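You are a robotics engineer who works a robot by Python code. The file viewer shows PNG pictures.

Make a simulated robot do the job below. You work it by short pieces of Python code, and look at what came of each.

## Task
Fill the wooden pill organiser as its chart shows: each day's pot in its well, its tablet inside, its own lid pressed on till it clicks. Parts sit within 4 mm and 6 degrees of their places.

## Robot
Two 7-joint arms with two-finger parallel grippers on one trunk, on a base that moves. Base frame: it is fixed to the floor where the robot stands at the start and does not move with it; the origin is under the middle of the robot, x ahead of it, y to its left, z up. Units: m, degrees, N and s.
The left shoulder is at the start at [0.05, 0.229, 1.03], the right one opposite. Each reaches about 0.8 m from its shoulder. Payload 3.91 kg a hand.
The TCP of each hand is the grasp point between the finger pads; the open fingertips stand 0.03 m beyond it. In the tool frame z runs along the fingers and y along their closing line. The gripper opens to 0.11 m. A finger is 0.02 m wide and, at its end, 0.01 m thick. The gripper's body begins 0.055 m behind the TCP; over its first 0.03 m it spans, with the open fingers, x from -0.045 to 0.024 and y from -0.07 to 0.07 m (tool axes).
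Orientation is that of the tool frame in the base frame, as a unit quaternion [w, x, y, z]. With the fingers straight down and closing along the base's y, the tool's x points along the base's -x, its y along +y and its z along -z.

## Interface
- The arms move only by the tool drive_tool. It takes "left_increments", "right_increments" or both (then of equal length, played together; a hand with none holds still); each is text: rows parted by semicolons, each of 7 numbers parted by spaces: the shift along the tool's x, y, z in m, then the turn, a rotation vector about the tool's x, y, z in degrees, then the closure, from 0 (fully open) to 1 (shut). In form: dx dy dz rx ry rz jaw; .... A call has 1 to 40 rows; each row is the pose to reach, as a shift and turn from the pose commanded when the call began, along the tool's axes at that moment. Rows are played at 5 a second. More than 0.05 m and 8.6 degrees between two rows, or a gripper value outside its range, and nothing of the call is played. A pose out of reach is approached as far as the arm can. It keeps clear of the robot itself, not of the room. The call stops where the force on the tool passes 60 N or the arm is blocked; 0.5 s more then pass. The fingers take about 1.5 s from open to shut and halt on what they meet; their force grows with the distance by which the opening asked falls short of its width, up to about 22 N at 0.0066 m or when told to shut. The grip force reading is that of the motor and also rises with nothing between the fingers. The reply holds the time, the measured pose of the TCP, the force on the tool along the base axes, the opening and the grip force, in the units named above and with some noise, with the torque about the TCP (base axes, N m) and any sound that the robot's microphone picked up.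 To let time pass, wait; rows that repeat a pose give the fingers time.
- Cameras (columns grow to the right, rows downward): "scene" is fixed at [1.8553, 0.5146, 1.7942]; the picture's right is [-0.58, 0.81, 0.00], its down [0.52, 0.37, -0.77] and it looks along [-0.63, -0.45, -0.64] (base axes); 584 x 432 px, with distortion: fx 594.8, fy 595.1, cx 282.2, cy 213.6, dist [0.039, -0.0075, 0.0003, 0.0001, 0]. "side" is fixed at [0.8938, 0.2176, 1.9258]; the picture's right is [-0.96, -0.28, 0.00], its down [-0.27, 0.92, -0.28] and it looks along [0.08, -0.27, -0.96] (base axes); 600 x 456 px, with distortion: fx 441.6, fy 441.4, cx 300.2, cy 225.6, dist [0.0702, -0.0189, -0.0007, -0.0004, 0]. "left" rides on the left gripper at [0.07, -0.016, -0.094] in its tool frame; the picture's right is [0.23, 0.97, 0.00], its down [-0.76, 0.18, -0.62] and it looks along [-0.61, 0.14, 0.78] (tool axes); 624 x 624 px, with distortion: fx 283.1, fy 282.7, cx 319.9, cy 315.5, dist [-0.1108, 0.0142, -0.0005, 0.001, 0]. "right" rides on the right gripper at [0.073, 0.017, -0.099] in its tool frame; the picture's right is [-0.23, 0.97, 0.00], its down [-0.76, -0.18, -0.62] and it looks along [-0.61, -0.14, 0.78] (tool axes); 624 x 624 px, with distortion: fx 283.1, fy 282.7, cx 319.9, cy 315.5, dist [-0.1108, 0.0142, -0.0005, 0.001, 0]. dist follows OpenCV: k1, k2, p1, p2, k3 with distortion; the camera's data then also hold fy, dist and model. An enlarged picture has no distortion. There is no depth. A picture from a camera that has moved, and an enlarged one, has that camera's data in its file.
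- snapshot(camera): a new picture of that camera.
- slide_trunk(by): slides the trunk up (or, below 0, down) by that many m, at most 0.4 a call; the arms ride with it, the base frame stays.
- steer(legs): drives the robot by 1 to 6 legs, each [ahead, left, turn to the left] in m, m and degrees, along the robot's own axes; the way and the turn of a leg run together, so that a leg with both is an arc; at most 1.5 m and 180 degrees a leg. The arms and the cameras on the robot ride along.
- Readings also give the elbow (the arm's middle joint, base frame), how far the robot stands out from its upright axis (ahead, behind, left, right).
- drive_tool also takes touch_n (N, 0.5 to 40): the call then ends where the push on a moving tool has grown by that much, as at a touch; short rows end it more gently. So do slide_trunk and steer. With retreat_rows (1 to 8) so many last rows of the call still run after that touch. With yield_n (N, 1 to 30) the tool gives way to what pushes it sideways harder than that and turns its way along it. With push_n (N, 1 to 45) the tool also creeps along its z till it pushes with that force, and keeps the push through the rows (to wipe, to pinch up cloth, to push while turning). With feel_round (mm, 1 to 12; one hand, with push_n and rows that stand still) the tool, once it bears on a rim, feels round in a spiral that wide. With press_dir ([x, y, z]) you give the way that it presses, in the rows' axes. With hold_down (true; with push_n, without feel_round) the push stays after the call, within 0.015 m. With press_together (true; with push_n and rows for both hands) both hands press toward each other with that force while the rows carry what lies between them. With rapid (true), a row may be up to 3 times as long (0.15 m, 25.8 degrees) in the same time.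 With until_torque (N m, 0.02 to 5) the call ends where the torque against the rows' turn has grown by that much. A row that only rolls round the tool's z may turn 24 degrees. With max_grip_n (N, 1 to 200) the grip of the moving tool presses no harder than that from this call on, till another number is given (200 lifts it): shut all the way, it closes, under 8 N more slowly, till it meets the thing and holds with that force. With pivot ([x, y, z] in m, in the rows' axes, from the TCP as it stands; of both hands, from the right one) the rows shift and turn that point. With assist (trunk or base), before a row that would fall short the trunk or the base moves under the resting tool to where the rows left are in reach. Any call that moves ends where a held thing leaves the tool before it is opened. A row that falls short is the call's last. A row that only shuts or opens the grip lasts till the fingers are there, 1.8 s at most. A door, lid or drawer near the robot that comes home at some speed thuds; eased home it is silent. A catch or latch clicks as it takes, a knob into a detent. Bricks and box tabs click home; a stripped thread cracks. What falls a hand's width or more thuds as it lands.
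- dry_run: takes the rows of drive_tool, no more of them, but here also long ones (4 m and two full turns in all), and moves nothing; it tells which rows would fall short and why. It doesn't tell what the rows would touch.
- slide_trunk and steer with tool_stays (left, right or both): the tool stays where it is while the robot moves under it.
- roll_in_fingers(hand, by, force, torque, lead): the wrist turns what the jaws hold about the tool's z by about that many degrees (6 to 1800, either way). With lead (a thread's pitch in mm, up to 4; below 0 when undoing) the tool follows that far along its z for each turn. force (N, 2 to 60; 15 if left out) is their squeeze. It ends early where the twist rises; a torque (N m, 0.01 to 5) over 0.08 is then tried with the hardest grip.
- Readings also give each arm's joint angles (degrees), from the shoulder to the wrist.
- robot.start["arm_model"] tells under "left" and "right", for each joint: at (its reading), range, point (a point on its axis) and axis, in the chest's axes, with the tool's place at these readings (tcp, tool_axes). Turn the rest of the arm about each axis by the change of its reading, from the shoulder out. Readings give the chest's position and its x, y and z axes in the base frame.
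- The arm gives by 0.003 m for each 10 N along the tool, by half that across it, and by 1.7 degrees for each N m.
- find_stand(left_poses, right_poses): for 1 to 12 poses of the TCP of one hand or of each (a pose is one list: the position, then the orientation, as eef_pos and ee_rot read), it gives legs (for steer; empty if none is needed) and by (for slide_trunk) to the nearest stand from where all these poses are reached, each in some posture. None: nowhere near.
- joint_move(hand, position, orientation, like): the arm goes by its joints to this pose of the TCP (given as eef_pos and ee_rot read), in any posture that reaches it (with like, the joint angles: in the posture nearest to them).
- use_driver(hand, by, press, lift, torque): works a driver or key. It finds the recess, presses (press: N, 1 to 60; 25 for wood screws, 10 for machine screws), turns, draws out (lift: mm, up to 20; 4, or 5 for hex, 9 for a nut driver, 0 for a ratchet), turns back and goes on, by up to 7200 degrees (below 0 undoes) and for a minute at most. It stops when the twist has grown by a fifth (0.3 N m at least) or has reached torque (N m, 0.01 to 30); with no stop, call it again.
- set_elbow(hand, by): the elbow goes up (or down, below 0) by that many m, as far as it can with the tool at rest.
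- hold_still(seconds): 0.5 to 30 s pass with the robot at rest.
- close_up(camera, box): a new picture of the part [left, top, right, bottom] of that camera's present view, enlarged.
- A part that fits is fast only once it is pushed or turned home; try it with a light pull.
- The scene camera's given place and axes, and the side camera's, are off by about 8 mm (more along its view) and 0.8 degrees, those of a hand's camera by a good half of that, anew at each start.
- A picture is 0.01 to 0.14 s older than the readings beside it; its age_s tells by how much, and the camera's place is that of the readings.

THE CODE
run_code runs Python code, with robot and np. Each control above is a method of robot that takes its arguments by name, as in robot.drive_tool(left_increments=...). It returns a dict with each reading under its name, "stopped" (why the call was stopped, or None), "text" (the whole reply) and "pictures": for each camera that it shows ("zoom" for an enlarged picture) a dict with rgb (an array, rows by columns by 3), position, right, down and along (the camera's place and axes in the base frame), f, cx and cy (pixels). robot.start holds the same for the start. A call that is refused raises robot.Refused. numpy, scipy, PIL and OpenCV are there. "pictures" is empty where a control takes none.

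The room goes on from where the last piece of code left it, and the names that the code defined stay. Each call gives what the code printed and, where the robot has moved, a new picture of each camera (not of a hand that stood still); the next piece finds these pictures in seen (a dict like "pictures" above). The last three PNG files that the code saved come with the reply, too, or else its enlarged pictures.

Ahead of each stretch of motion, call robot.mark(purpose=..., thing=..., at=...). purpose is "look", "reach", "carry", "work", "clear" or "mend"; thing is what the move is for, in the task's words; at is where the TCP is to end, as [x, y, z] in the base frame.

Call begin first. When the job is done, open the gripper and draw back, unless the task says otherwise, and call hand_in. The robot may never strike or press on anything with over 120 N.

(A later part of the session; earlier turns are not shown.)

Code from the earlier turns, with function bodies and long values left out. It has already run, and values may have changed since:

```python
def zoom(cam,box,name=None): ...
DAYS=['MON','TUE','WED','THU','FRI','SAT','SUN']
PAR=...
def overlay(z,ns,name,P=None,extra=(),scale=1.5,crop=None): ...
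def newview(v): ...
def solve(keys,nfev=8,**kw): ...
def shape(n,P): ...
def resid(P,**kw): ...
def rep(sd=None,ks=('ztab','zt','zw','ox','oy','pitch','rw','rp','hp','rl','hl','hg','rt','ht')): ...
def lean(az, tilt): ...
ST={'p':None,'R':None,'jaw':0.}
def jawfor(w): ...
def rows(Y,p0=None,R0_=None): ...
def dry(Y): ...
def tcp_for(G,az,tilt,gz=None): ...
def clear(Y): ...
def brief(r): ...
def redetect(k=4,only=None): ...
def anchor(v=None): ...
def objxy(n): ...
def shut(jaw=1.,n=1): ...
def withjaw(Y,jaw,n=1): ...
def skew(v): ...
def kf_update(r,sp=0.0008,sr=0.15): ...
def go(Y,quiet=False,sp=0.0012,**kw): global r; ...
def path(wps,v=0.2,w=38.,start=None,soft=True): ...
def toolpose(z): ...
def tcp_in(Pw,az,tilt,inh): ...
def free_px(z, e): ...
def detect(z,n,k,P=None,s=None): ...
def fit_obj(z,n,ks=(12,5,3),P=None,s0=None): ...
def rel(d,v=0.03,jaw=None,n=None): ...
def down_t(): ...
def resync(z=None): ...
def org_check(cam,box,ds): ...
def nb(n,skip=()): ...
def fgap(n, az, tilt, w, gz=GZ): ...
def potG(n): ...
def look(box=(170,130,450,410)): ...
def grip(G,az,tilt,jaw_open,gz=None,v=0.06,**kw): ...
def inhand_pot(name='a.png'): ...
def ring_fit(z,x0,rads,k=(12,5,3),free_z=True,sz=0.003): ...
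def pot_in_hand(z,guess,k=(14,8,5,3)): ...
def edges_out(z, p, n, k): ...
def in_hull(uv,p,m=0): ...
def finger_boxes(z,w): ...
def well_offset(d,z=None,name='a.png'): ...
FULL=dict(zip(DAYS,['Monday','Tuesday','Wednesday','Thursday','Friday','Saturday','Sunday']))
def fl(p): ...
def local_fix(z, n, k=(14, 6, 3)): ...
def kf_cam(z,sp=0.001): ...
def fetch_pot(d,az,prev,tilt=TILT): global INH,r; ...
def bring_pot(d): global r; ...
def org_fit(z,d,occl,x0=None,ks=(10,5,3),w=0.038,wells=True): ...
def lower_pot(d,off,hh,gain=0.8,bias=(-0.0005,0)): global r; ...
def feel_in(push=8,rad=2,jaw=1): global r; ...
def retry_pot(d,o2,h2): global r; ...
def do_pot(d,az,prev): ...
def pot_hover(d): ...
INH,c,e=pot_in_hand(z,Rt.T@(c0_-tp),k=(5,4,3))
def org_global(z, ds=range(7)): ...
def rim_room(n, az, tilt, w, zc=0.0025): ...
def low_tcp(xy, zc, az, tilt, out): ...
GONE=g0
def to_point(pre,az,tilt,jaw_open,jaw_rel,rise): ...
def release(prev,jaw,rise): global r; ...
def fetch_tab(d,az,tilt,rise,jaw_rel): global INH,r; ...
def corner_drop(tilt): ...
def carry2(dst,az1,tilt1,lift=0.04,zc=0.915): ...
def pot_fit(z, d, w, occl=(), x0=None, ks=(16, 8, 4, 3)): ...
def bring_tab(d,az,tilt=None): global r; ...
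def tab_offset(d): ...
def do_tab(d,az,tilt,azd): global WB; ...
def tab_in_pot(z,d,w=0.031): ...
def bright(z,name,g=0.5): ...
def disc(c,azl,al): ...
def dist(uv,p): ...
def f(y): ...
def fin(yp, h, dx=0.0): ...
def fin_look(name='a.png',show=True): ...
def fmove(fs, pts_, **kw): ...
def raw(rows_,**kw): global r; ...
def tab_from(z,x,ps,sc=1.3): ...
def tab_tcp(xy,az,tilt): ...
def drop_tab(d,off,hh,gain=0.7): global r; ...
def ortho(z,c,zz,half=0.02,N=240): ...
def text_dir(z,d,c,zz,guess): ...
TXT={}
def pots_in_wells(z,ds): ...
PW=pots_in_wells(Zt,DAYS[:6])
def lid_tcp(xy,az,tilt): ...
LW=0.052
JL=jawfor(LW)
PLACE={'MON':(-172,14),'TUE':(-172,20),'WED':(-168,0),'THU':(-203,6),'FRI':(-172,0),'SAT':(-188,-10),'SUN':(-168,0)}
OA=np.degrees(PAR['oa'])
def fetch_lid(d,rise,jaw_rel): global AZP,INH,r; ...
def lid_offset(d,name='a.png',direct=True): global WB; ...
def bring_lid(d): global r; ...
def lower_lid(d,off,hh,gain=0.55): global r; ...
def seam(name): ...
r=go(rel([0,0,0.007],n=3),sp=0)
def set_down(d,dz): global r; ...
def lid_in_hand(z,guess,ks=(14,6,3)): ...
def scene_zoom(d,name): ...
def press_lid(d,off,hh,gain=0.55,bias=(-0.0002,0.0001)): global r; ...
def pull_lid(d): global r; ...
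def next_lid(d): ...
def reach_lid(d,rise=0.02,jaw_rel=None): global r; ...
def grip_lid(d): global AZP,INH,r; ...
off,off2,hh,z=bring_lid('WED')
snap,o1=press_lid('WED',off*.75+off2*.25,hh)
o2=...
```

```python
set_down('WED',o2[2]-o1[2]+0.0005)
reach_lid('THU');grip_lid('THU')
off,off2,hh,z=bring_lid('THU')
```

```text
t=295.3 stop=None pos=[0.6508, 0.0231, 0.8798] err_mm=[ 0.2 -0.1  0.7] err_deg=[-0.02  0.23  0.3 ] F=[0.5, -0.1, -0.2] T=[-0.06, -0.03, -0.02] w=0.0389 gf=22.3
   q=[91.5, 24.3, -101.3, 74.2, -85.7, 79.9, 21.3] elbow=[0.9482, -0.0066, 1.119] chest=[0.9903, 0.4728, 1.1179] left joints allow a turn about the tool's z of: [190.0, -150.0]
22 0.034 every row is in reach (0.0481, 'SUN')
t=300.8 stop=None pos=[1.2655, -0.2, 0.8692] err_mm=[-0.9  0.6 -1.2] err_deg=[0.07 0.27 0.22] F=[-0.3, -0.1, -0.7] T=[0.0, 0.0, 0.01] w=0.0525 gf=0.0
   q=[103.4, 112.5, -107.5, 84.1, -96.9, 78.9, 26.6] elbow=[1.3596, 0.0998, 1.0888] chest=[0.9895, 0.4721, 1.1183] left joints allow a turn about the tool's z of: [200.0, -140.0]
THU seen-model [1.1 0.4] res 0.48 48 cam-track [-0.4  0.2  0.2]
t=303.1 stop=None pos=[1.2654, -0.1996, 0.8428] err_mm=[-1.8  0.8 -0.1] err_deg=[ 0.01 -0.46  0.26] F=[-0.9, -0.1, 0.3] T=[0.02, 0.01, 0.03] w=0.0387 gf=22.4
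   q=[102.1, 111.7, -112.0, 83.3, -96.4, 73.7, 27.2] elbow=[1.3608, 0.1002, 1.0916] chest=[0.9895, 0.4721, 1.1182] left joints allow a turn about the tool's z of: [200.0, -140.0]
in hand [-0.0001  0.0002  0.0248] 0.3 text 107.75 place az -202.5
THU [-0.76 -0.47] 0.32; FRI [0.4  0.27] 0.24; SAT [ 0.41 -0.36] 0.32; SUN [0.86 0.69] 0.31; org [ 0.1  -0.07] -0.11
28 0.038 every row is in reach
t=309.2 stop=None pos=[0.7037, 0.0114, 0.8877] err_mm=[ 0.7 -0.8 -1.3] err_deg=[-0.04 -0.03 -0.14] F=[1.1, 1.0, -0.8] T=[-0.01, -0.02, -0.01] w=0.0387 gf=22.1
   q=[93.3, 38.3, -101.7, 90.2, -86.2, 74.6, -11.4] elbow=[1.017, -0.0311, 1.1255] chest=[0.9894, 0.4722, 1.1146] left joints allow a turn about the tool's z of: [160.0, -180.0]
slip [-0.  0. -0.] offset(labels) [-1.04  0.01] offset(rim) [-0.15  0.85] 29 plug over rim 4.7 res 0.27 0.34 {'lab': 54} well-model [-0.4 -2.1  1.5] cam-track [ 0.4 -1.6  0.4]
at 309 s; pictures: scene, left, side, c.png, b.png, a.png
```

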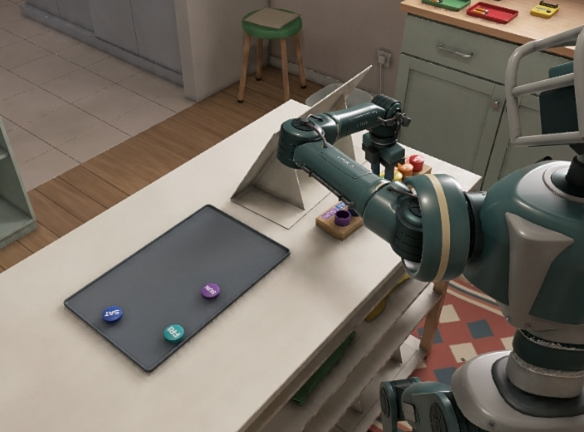

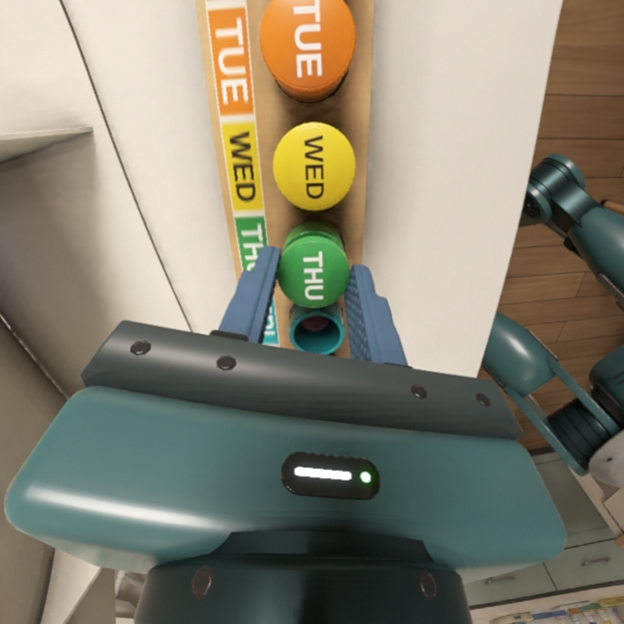

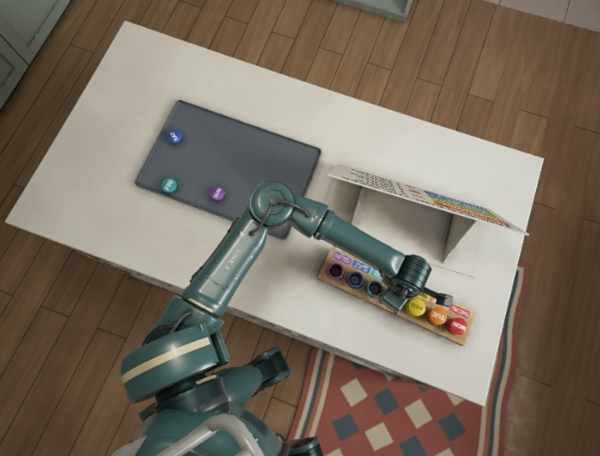

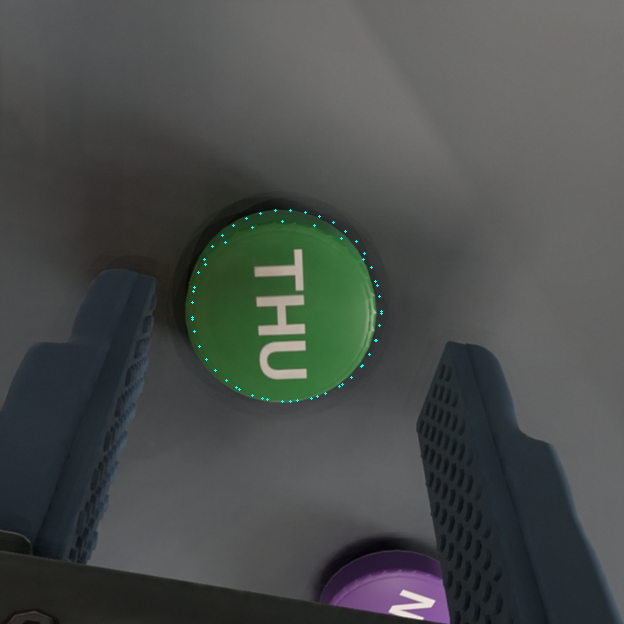

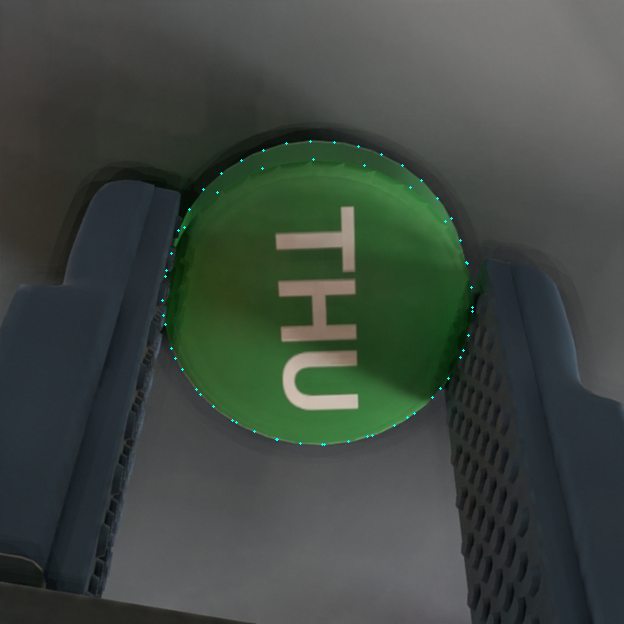

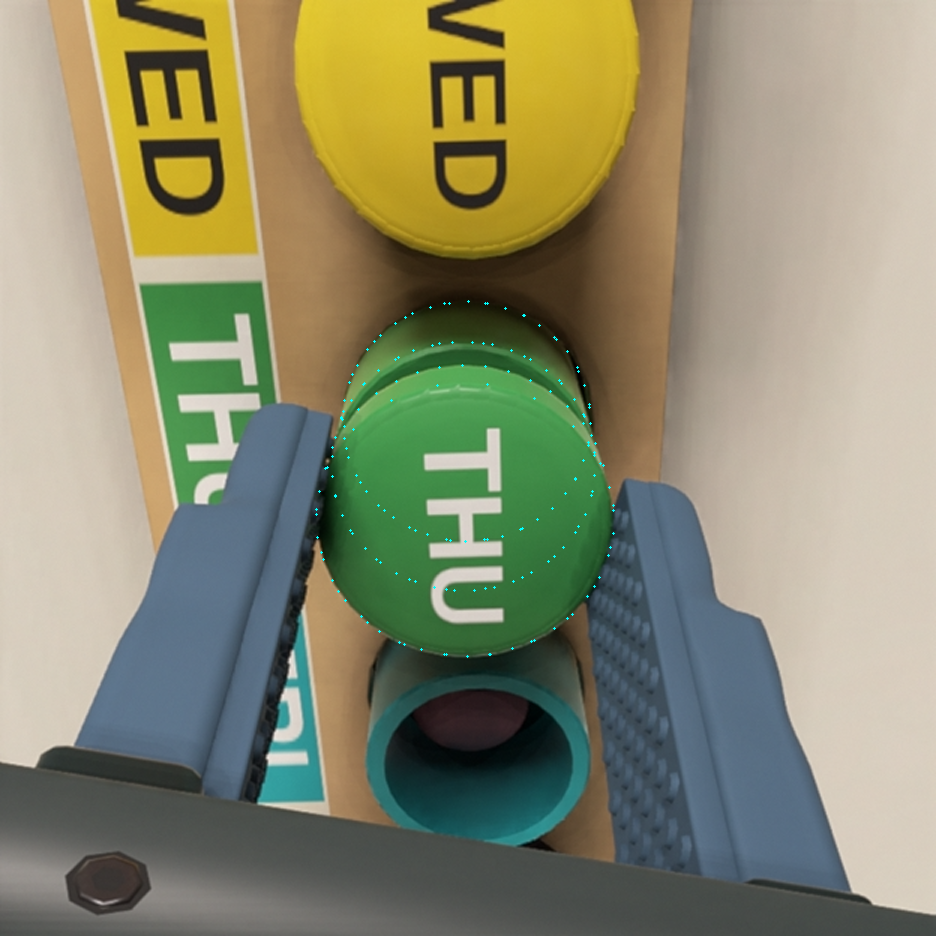

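```python
import inspect
snap,o1=press_lid('THU',off*.75+off2*.25,hh); print(snap)
if snap: o2=pull_lid('THU')
```

```text
t=311.5 stop=stopped in row 9 (left hand): the force on the tool changed by as much as was asked; the commanded pose now lies on the row's line, as far along as the tool got pos=[0.7033, 0.0127, 0.8794] err_mm=[0.8 0.7 7.5] err_deg=[-0.04 -0.03 -0.14] F=[0.7, 0.2, 0.9] T=[0.01, -0.01, -0.01] w=0.0387 gf=22.5
   q=[92.4, 38.0, -101.9, 89.8, -86.9, 73.8, -11.4] elbow=[1.0181, -0.0322, 1.1247] chest=[0.9895, 0.4723, 1.1145] left joints allow a turn about the tool's z of: [160.0, -180.0] heard: snap stopped in row 9 (left hand): the force on the tool changed by as much as was asked; the commanded pose now lies on the row's line, as far along as the tool got
slip [-0.1  0.2 -0. ] offset(labels) [ 0.02 -0.54] offset(rim) [ 0.02 -0.54] 0 plug over rim -3.5 res 0.34 0.31 {'lab': 54} well-model [-0.6 -0.6  1.9] cam-track [-0.6 -0.4  1.2]
True
t=312.4 stop=None pos=[0.7047, 0.0105, 0.8819] err_mm=[ 1.8 -2.  -2.2] err_deg=[-0.04 -0.03 -0.14] F=[-0.2, -0.5, -0.7] T=[0.04, -0.03, -0.01] w=0.0387 gf=22.4
   q=[92.6, 38.2, -101.7, 89.9, -86.7, 74.1, -11.5] elbow=[1.0147, -0.0351, 1.1221] chest=[0.9894, 0.4722, 1.1146] left joints allow a turn about the tool's z of: [160.0, -180.0]
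slip [-0.   0.2 -0. ] offset(labels) [-0.45  0.04] offset(rim) [-0.45  0.04] 0 plug over rim -1.1 res 0.39 0.37 {'lab': 53} well-model [ 0.2 -0.9  1. ] cam-track [ 0.4 -1.  -0.9]
at 312 s; pictures: scene, left, side, a.png, b.png
```

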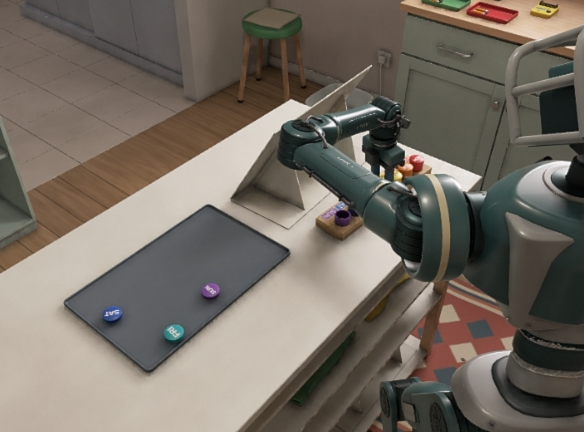

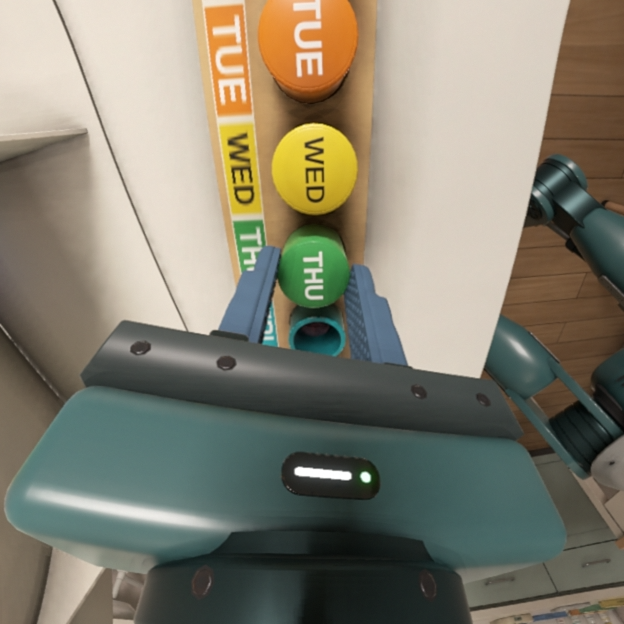

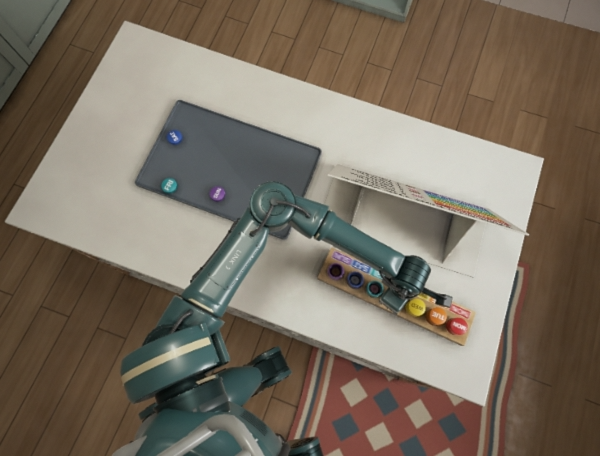

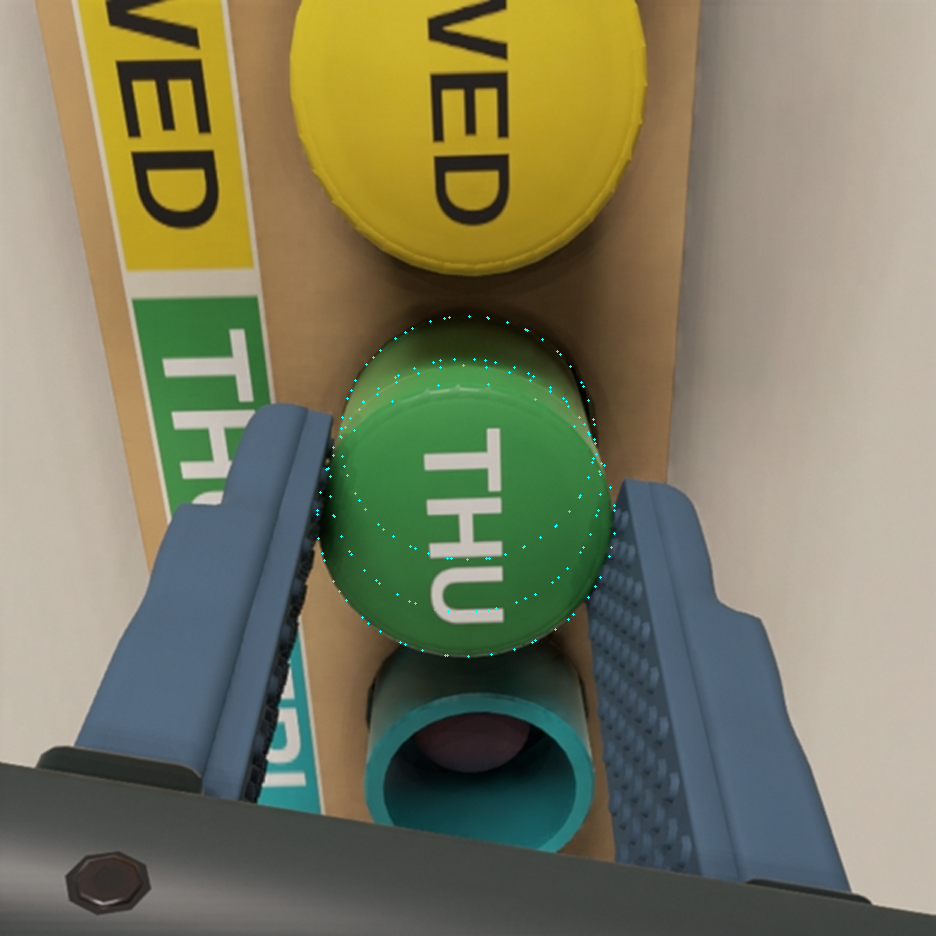

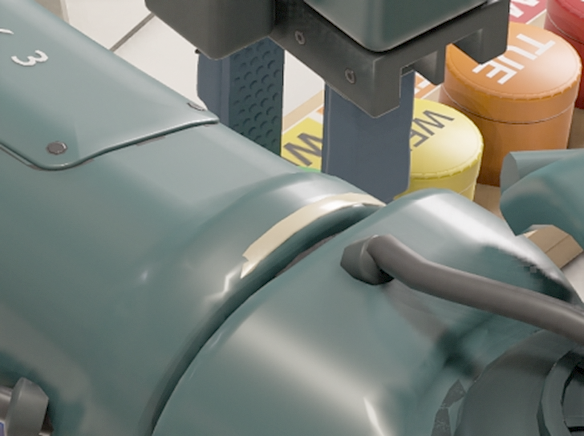

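```python
set_down('THU',o2[2]-o1[2]+0.0005)
reach_lid('FRI')
z=look((220,160,420,360)); bright(z,'a.png')
```

```text
t=313.1 stop=None pos=[0.704, 0.0125, 0.8792] err_mm=[-0.1  1.7  0.3] err_deg=[-0.02  0.08 -0.14] F=[0.5, 0.0, 2.0] T=[0.01, -0.04, 0.03] w=0.0387 gf=22.4
   q=[92.3, 38.1, -101.8, 89.9, -86.9, 73.8, -11.4] elbow=[1.0179, -0.035, 1.1188] chest=[0.9895, 0.4723, 1.1146] left joints allow a turn about the tool's z of: [160.0, -180.0]
22 0.054 every row is in reach (0.0744, 'SUN')
t=318.5 stop=None pos=[1.3447, -0.1094, 0.8688] err_mm=[ 0.5  1.1 -0.7] err_deg=[0.24 0.1  0.18] F=[-0.6, -0.1, -0.7] T=[-0.02, 0.02, 0.02] w=0.0525 gf=0.2
   q=[98.1, 129.0, -101.3, 92.4, -95.2, 85.3, -157.5] elbow=[1.4013, 0.1848, 1.0854] chest=[0.9895, 0.4733, 1.1153] left joints allow a turn about the tool's z of: [10.0, -340.0]
at 319 s; pictures: scene, left, side, a.png
```

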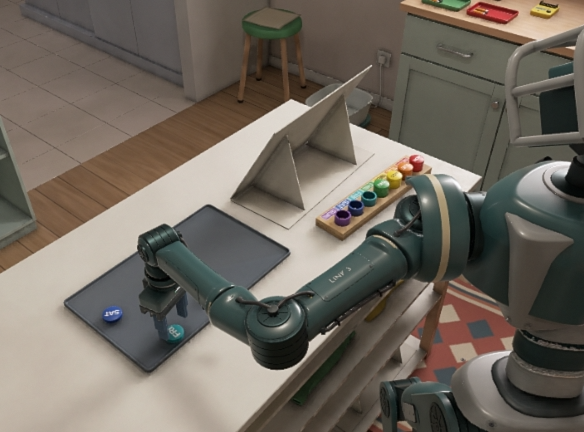

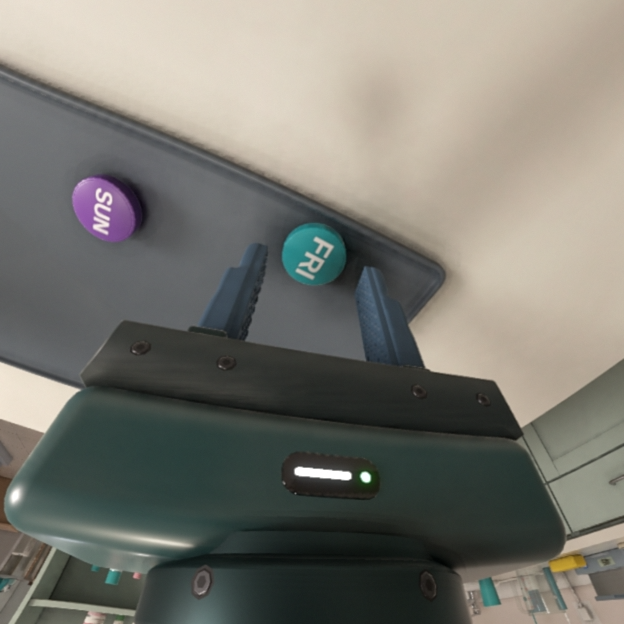

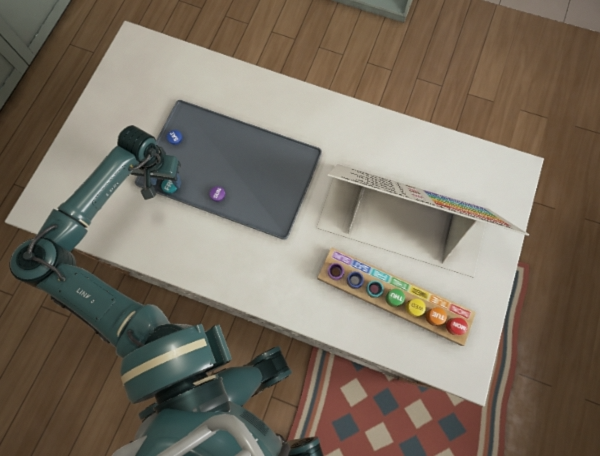

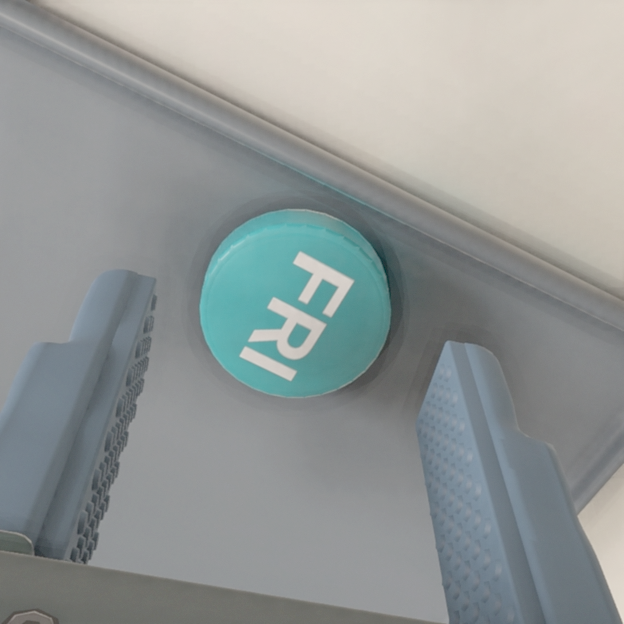

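```python
grip_lid('FRI'); off,off2,hh,z=bring_lid('FRI')
```

```text
FRI seen-model [ 0.5 -0.7] res 0.66 48 cam-track [-0.7  0.4  0.6]
t=320.3 stop=None pos=[1.3442, -0.1117, 0.8438] err_mm=[-0.4 -0.7  1.8] err_deg=[0.24 0.1  0.27] F=[0.3, -0.4, 1.3] T=[-0.01, -0.01, -0.01] w=0.0384 gf=21.9
   q=[100.2, 128.4, -106.5, 90.8, -96.4, 81.7, -157.8] elbow=[1.3971, 0.1807, 1.0794] chest=[0.9906, 0.4738, 1.1166] left joints allow a turn about the tool's z of: [10.0, -340.0]
in hand [-0.0009  0.0003  0.0249] 0.35 text -78.0 place az -192.00000000000003
FRI [0.42 0.28] 0.26; SAT [ 0.41 -0.36] 0.31; SUN [0.86 0.69] 0.32; org [ 0.1  -0.07] -0.11
25 0.052 every row is in reach
t=325.6 stop=None pos=[0.7513, 0.0072, 0.8879] err_mm=[-1.3  0.9 -1.4] err_deg=[-0.23  0.02 -0.29] F=[-0.2, -0.7, -0.4] T=[-0.01, -0.01, 0.01] w=0.0386 gf=22.3
   q=[93.7, 43.6, -101.3, 97.3, -88.7, 81.0, 1.2] elbow=[1.044, -0.0385, 1.1251] chest=[0.9906, 0.4734, 1.1139] left joints allow a turn about the tool's z of: [170.0, -170.0]
slip [-0.1 -0.1  0. ] offset(labels) [ 1.41 -0.99] offset(rim) [ 1.97 -1.02] 18 plug over rim 5.9 res 0.36 0.35 {'lab': 53} well-model [ 1.  -0.9 -0.3] cam-track [-0.3 -0.2 -0.1]
at 326 s; pictures: scene, left, side, c.png, b.png, a.png
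```

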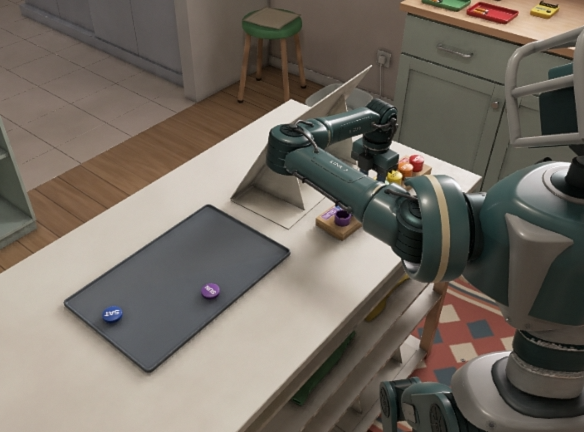

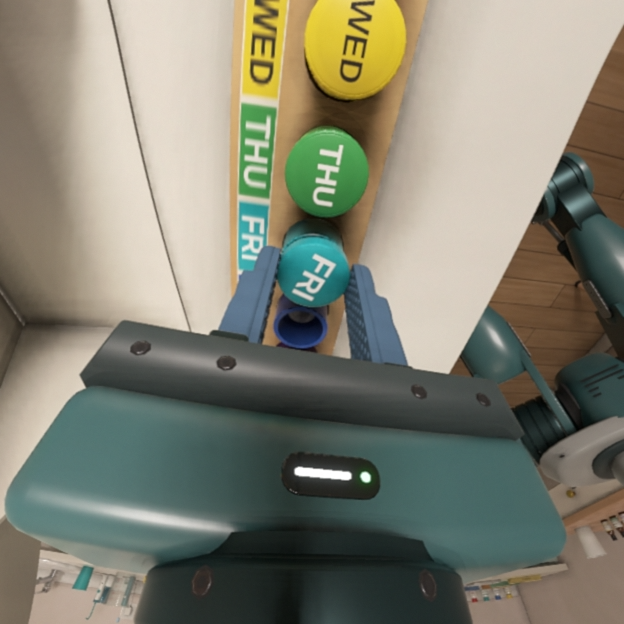

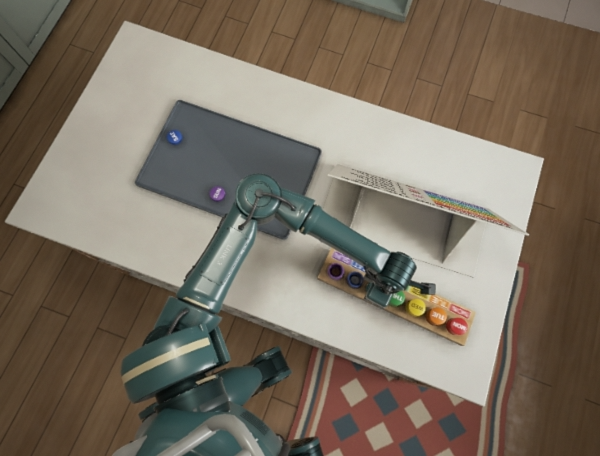

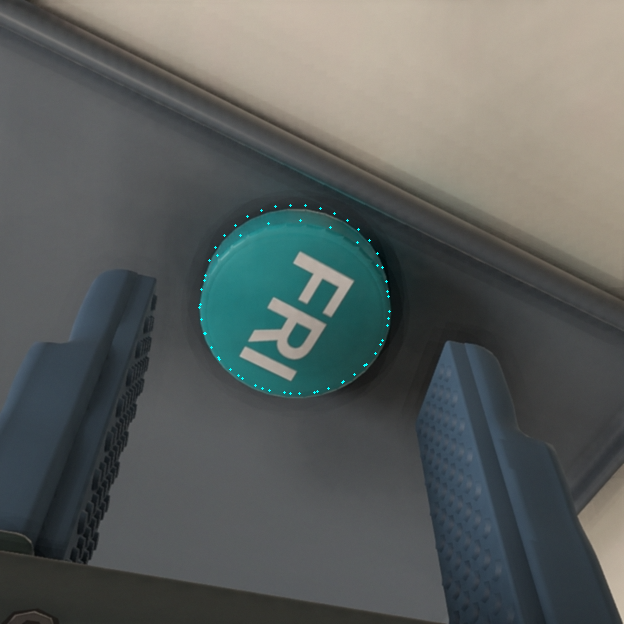

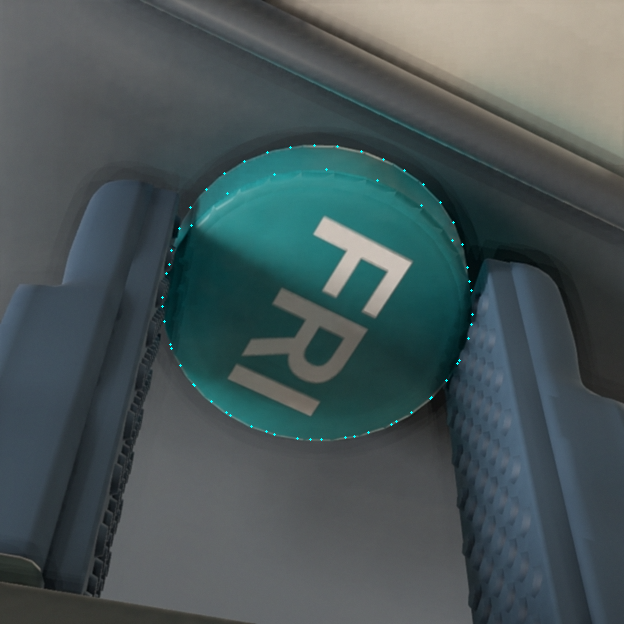

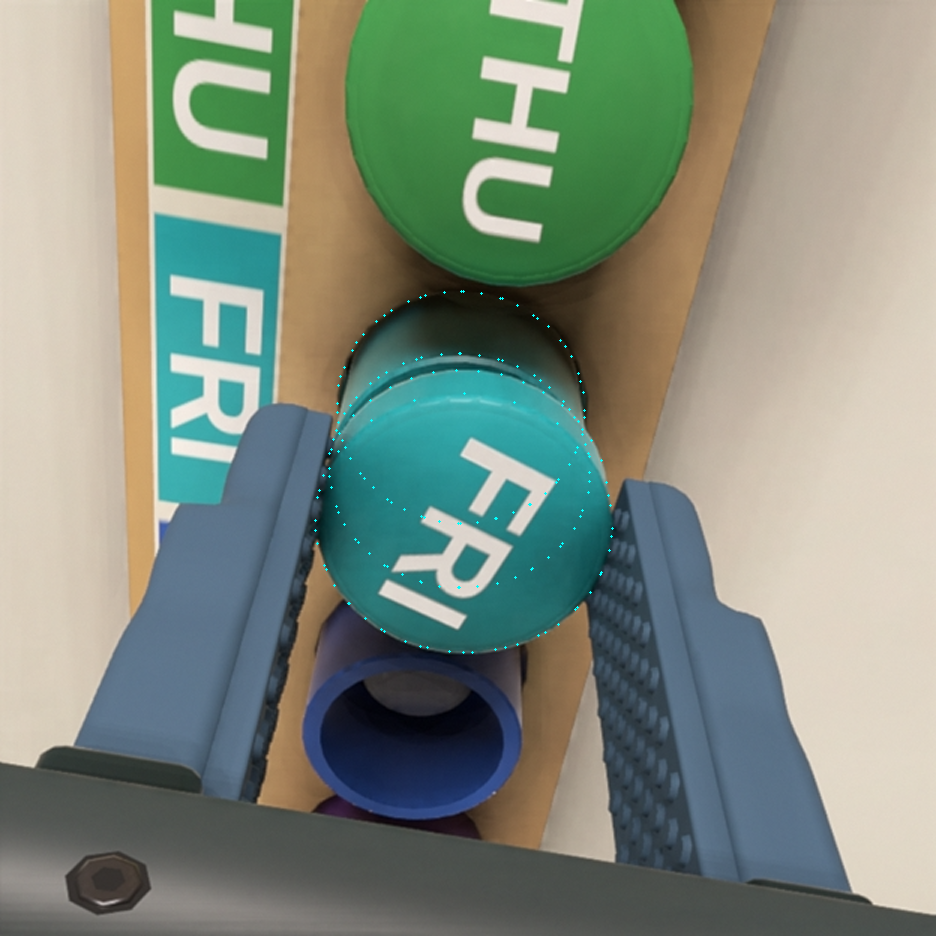

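```python
z=look((205,155,425,375));tp,Rt=toolpose(z)
inh,c,e,s=lid_in_hand(z,INH,(5,3))
a,im=text_dir(z,'FRI',c[:2],c[2],OA-24);print(a,OA)
from PIL import Image
Image.fromarray(im).resize((720,720),Image.LANCZOS).save('a.png')
```

```text
-28.671553363333864 -8.171553363333862
at 326 s; pictures: a.png
```

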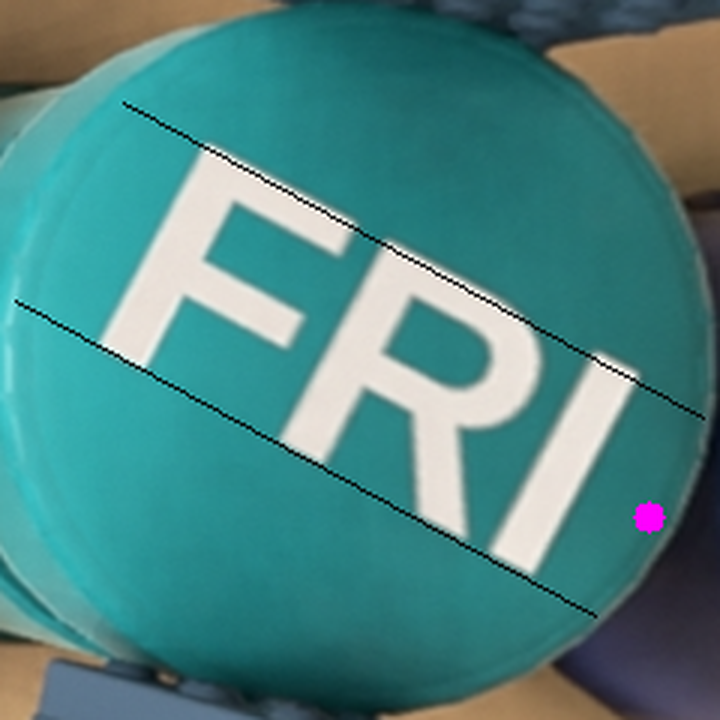

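```python
_td=text_dir
def text_dir(z,d,c,zz,guess):
    a,im=_td(z,d,c,zz,guess)
    if abs(a-guess)>4: print('text reading',a,'far from',guess,'- keep the earlier one'); a=guess
    return a,im
AZP=-171.8
o=(off*.75+off2*.25)*0.7
Pl=ST['p']+lean(ST['az'],ST['tilt'])@INH+np.r_[o,-0.001]
T=tcp_in(Pl,AZP,0,INH)
Y=path([(T,AZP,0,1.)]);print(len(Y),clear(Y),dry(Y))
robot.mark(purpose='carry',thing="Friday's lid",at=fl(T-[0,0,0.007]))
r=go(Y)
off,off2,hh,z=lid_offset('FRI')
```

```text
5 0.09443855192729703 every row is in reach
t=327.1 stop=None pos=[0.7538, 0.0053, 0.887] err_mm=[ 0.1 -0.5 -0.9] err_deg=[-0.23 -0.02  0.06] F=[-0.6, 0.7, 0.6] T=[0.0, -0.01, -0.02] w=0.0386 gf=22.0
   q=[93.3, 44.0, -100.9, 97.3, -88.9, 81.2, 21.4] elbow=[1.0479, -0.0396, 1.1244] chest=[0.9906, 0.4735, 1.1139] left joints allow a turn about the tool's z of: [190.0, -150.0]
slip [-0.1 -0.2  0. ] offset(labels) [-0.95  0.53] offset(rim) [-0.17  1.59] 41 plug over rim 4.5 res 0.26 0.41 {'lab': 85} well-model [-1.3 -1.7  0.8] cam-track [-1.2 -1.4  0.5]
at 327 s; pictures: scene, left, side, a.png
```

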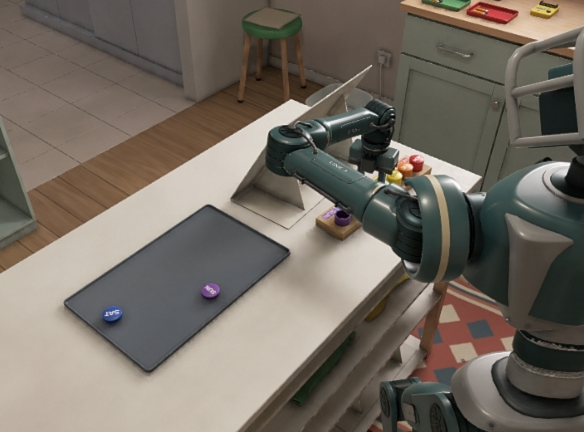

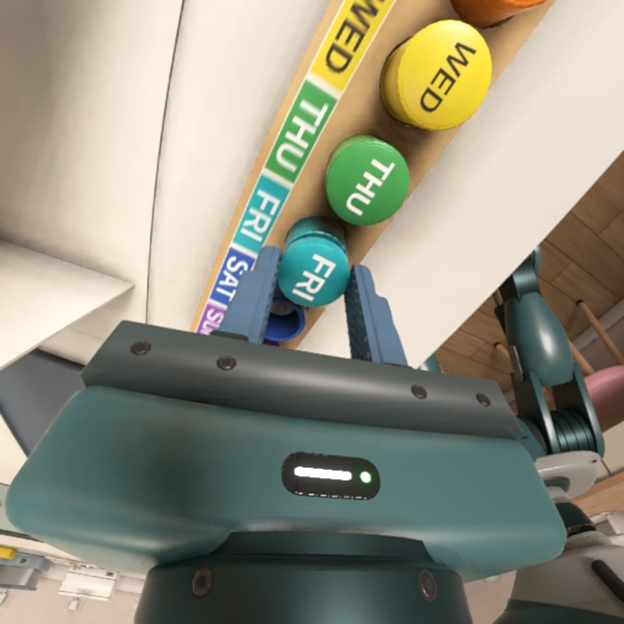

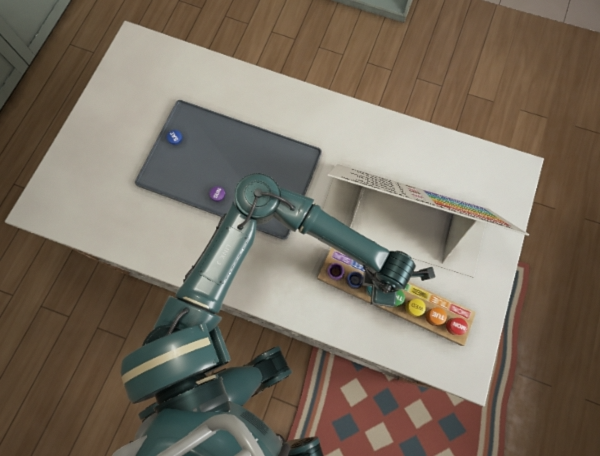

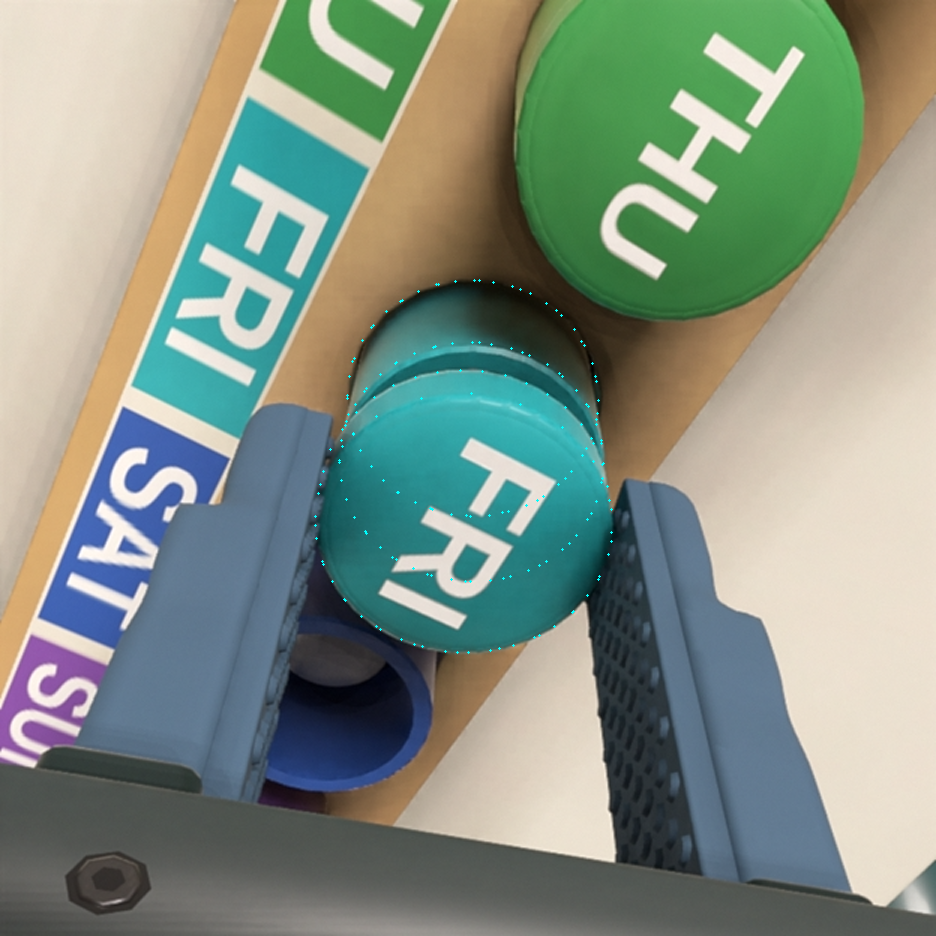

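```python
snap,o1=press_lid('FRI',off*.65+off2*.35,hh,gain=0.7); print(snap)
if snap: o2=pull_lid('FRI')
```

```text
t=329.3 stop=stopped in row 9 (left hand): the force on the tool changed by as much as was asked; the commanded pose now lies on the row's line, as far along as the tool got pos=[0.7528, 0.0082, 0.8798] err_mm=[0.  2.1 8.6] err_deg=[-0.23 -0.02 -0.05] F=[0.7, 0.2, 1.0] T=[-0.04, -0.02, -0.01] w=0.0386 gf=21.4
   q=[92.4, 43.7, -101.1, 97.3, -89.7, 80.4, 21.6] elbow=[1.0453, -0.0442, 1.1193] chest=[0.9906, 0.4735, 1.1139] left joints allow a turn about the tool's z of: [190.0, -150.0] heard: snap stopped in row 9 (left hand): the force on the tool changed by as much as was asked; the commanded pose now lies on the row's line, as far along as the tool got
slip [-0.3  0.  -0. ] offset(labels) [ 0.06 -1.25] offset(rim) [ 0.06 -1.25] 0 plug over rim -3.7 res 0.38 0.48 {'lab': 89} well-model [-0.1 -0.9  0.9] cam-track [-0.3 -1.1  0.4]
True
t=330.1 stop=None pos=[0.7521, 0.0075, 0.8814] err_mm=[-0.5 -0.  -2.6] err_deg=[-0.34 -0.02 -0.05] F=[0.2, -1.4, -0.4] T=[-0.04, -0.01, 0.01] w=0.0386 gf=22.0
   q=[92.6, 43.8, -101.0, 97.5, -89.6, 80.7, 21.8] elbow=[1.0422, -0.0421, 1.1177] chest=[0.9905, 0.4733, 1.1139] left joints allow a turn about the tool's z of: [190.0, -150.0]
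slip [-0.3  0.  -0. ] offset(labels) [-0.31 -1.41] offset(rim) [-0.31 -1.41] 0 plug over rim -1.6 res 0.43 0.43 {'lab': 89} well-model [ 0.  -0.5  1.6] cam-track [ 0.1 -0.3 -0.6]
at 330 s; pictures: scene, left, side, a.png, b.png
```

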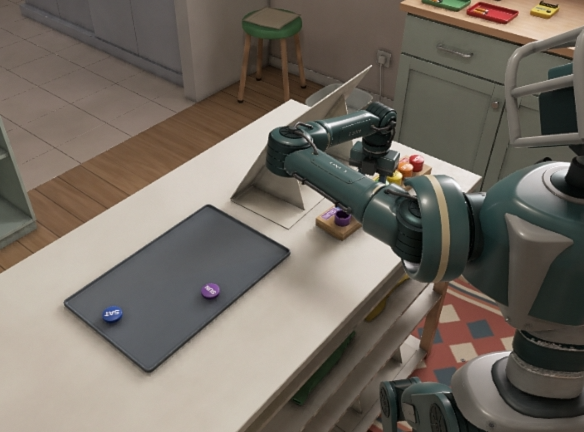

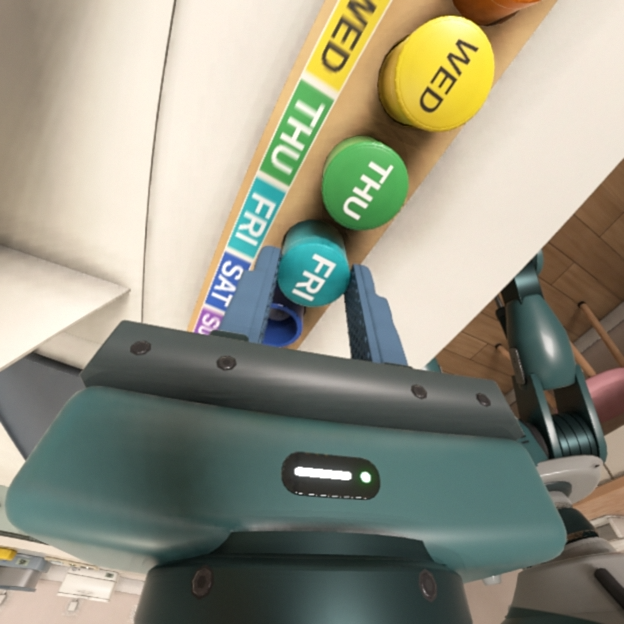

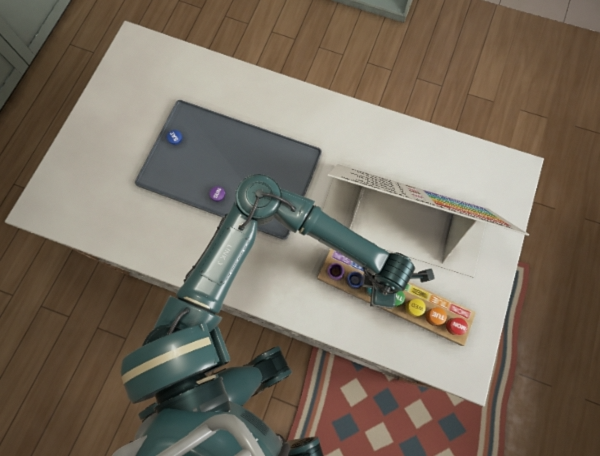

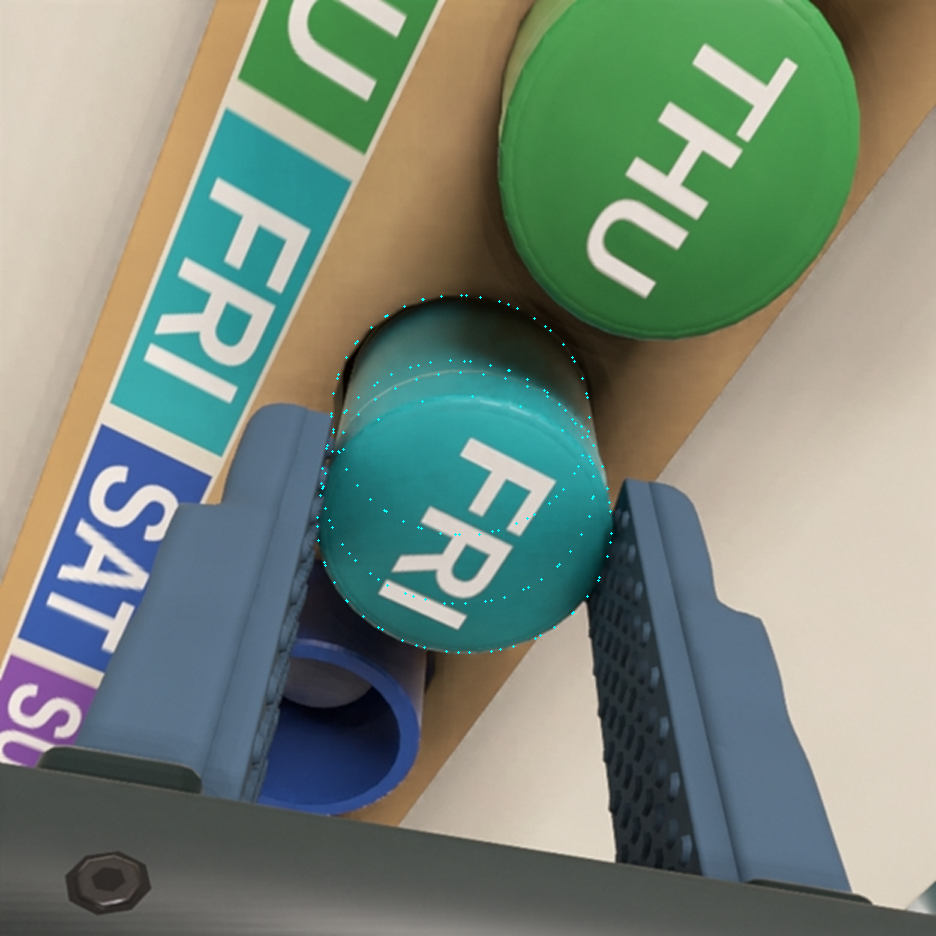

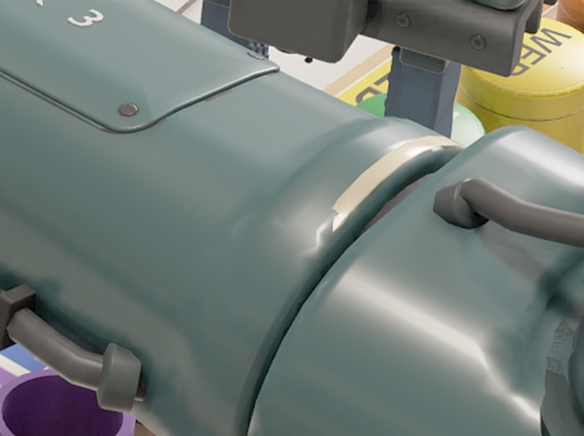

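```python
set_down('FRI',o2[2]-o1[2]+0.0005)
reach_lid('SAT')
z=look((220,160,420,360)); bright(z,'a.png')
```

```text
t=330.9 stop=None pos=[0.7533, 0.007, 0.8803] err_mm=[ 0.9 -0.3  1.2] err_deg=[ 0.47 -0.08  0.18] F=[0.2, -0.4, 1.1] T=[-0.1, 0.02, 0.0] w=0.0386 gf=22.1
   q=[92.2, 43.8, -100.9, 96.9, -89.1, 80.5, 21.0] elbow=[1.0458, -0.0421, 1.1179] chest=[0.9907, 0.4736, 1.114] left joints allow a turn about the tool's z of: [190.0, -150.0]
23 0.058 every row is in reach (0.1745, 'SUN')
t=336.5 stop=None pos=[1.3815, -0.2454, 0.8707] err_mm=[ 1.2  2.3 -0.1] err_deg=[ 0.1   0.17 -0.08] F=[-0.2, 0.3, -0.1] T=[0.02, -0.01, -0.01] w=0.0525 gf=0.1
   q=[100.3, 105.6, -107.9, 56.6, -95.8, 75.6, -127.9] elbow=[1.3404, 0.0735, 1.1001] chest=[0.9891, 0.472, 1.1162] left joints allow a turn about the tool's z of: [40.0, -300.0]
at 337 s; pictures: scene, left, side, a.png
```

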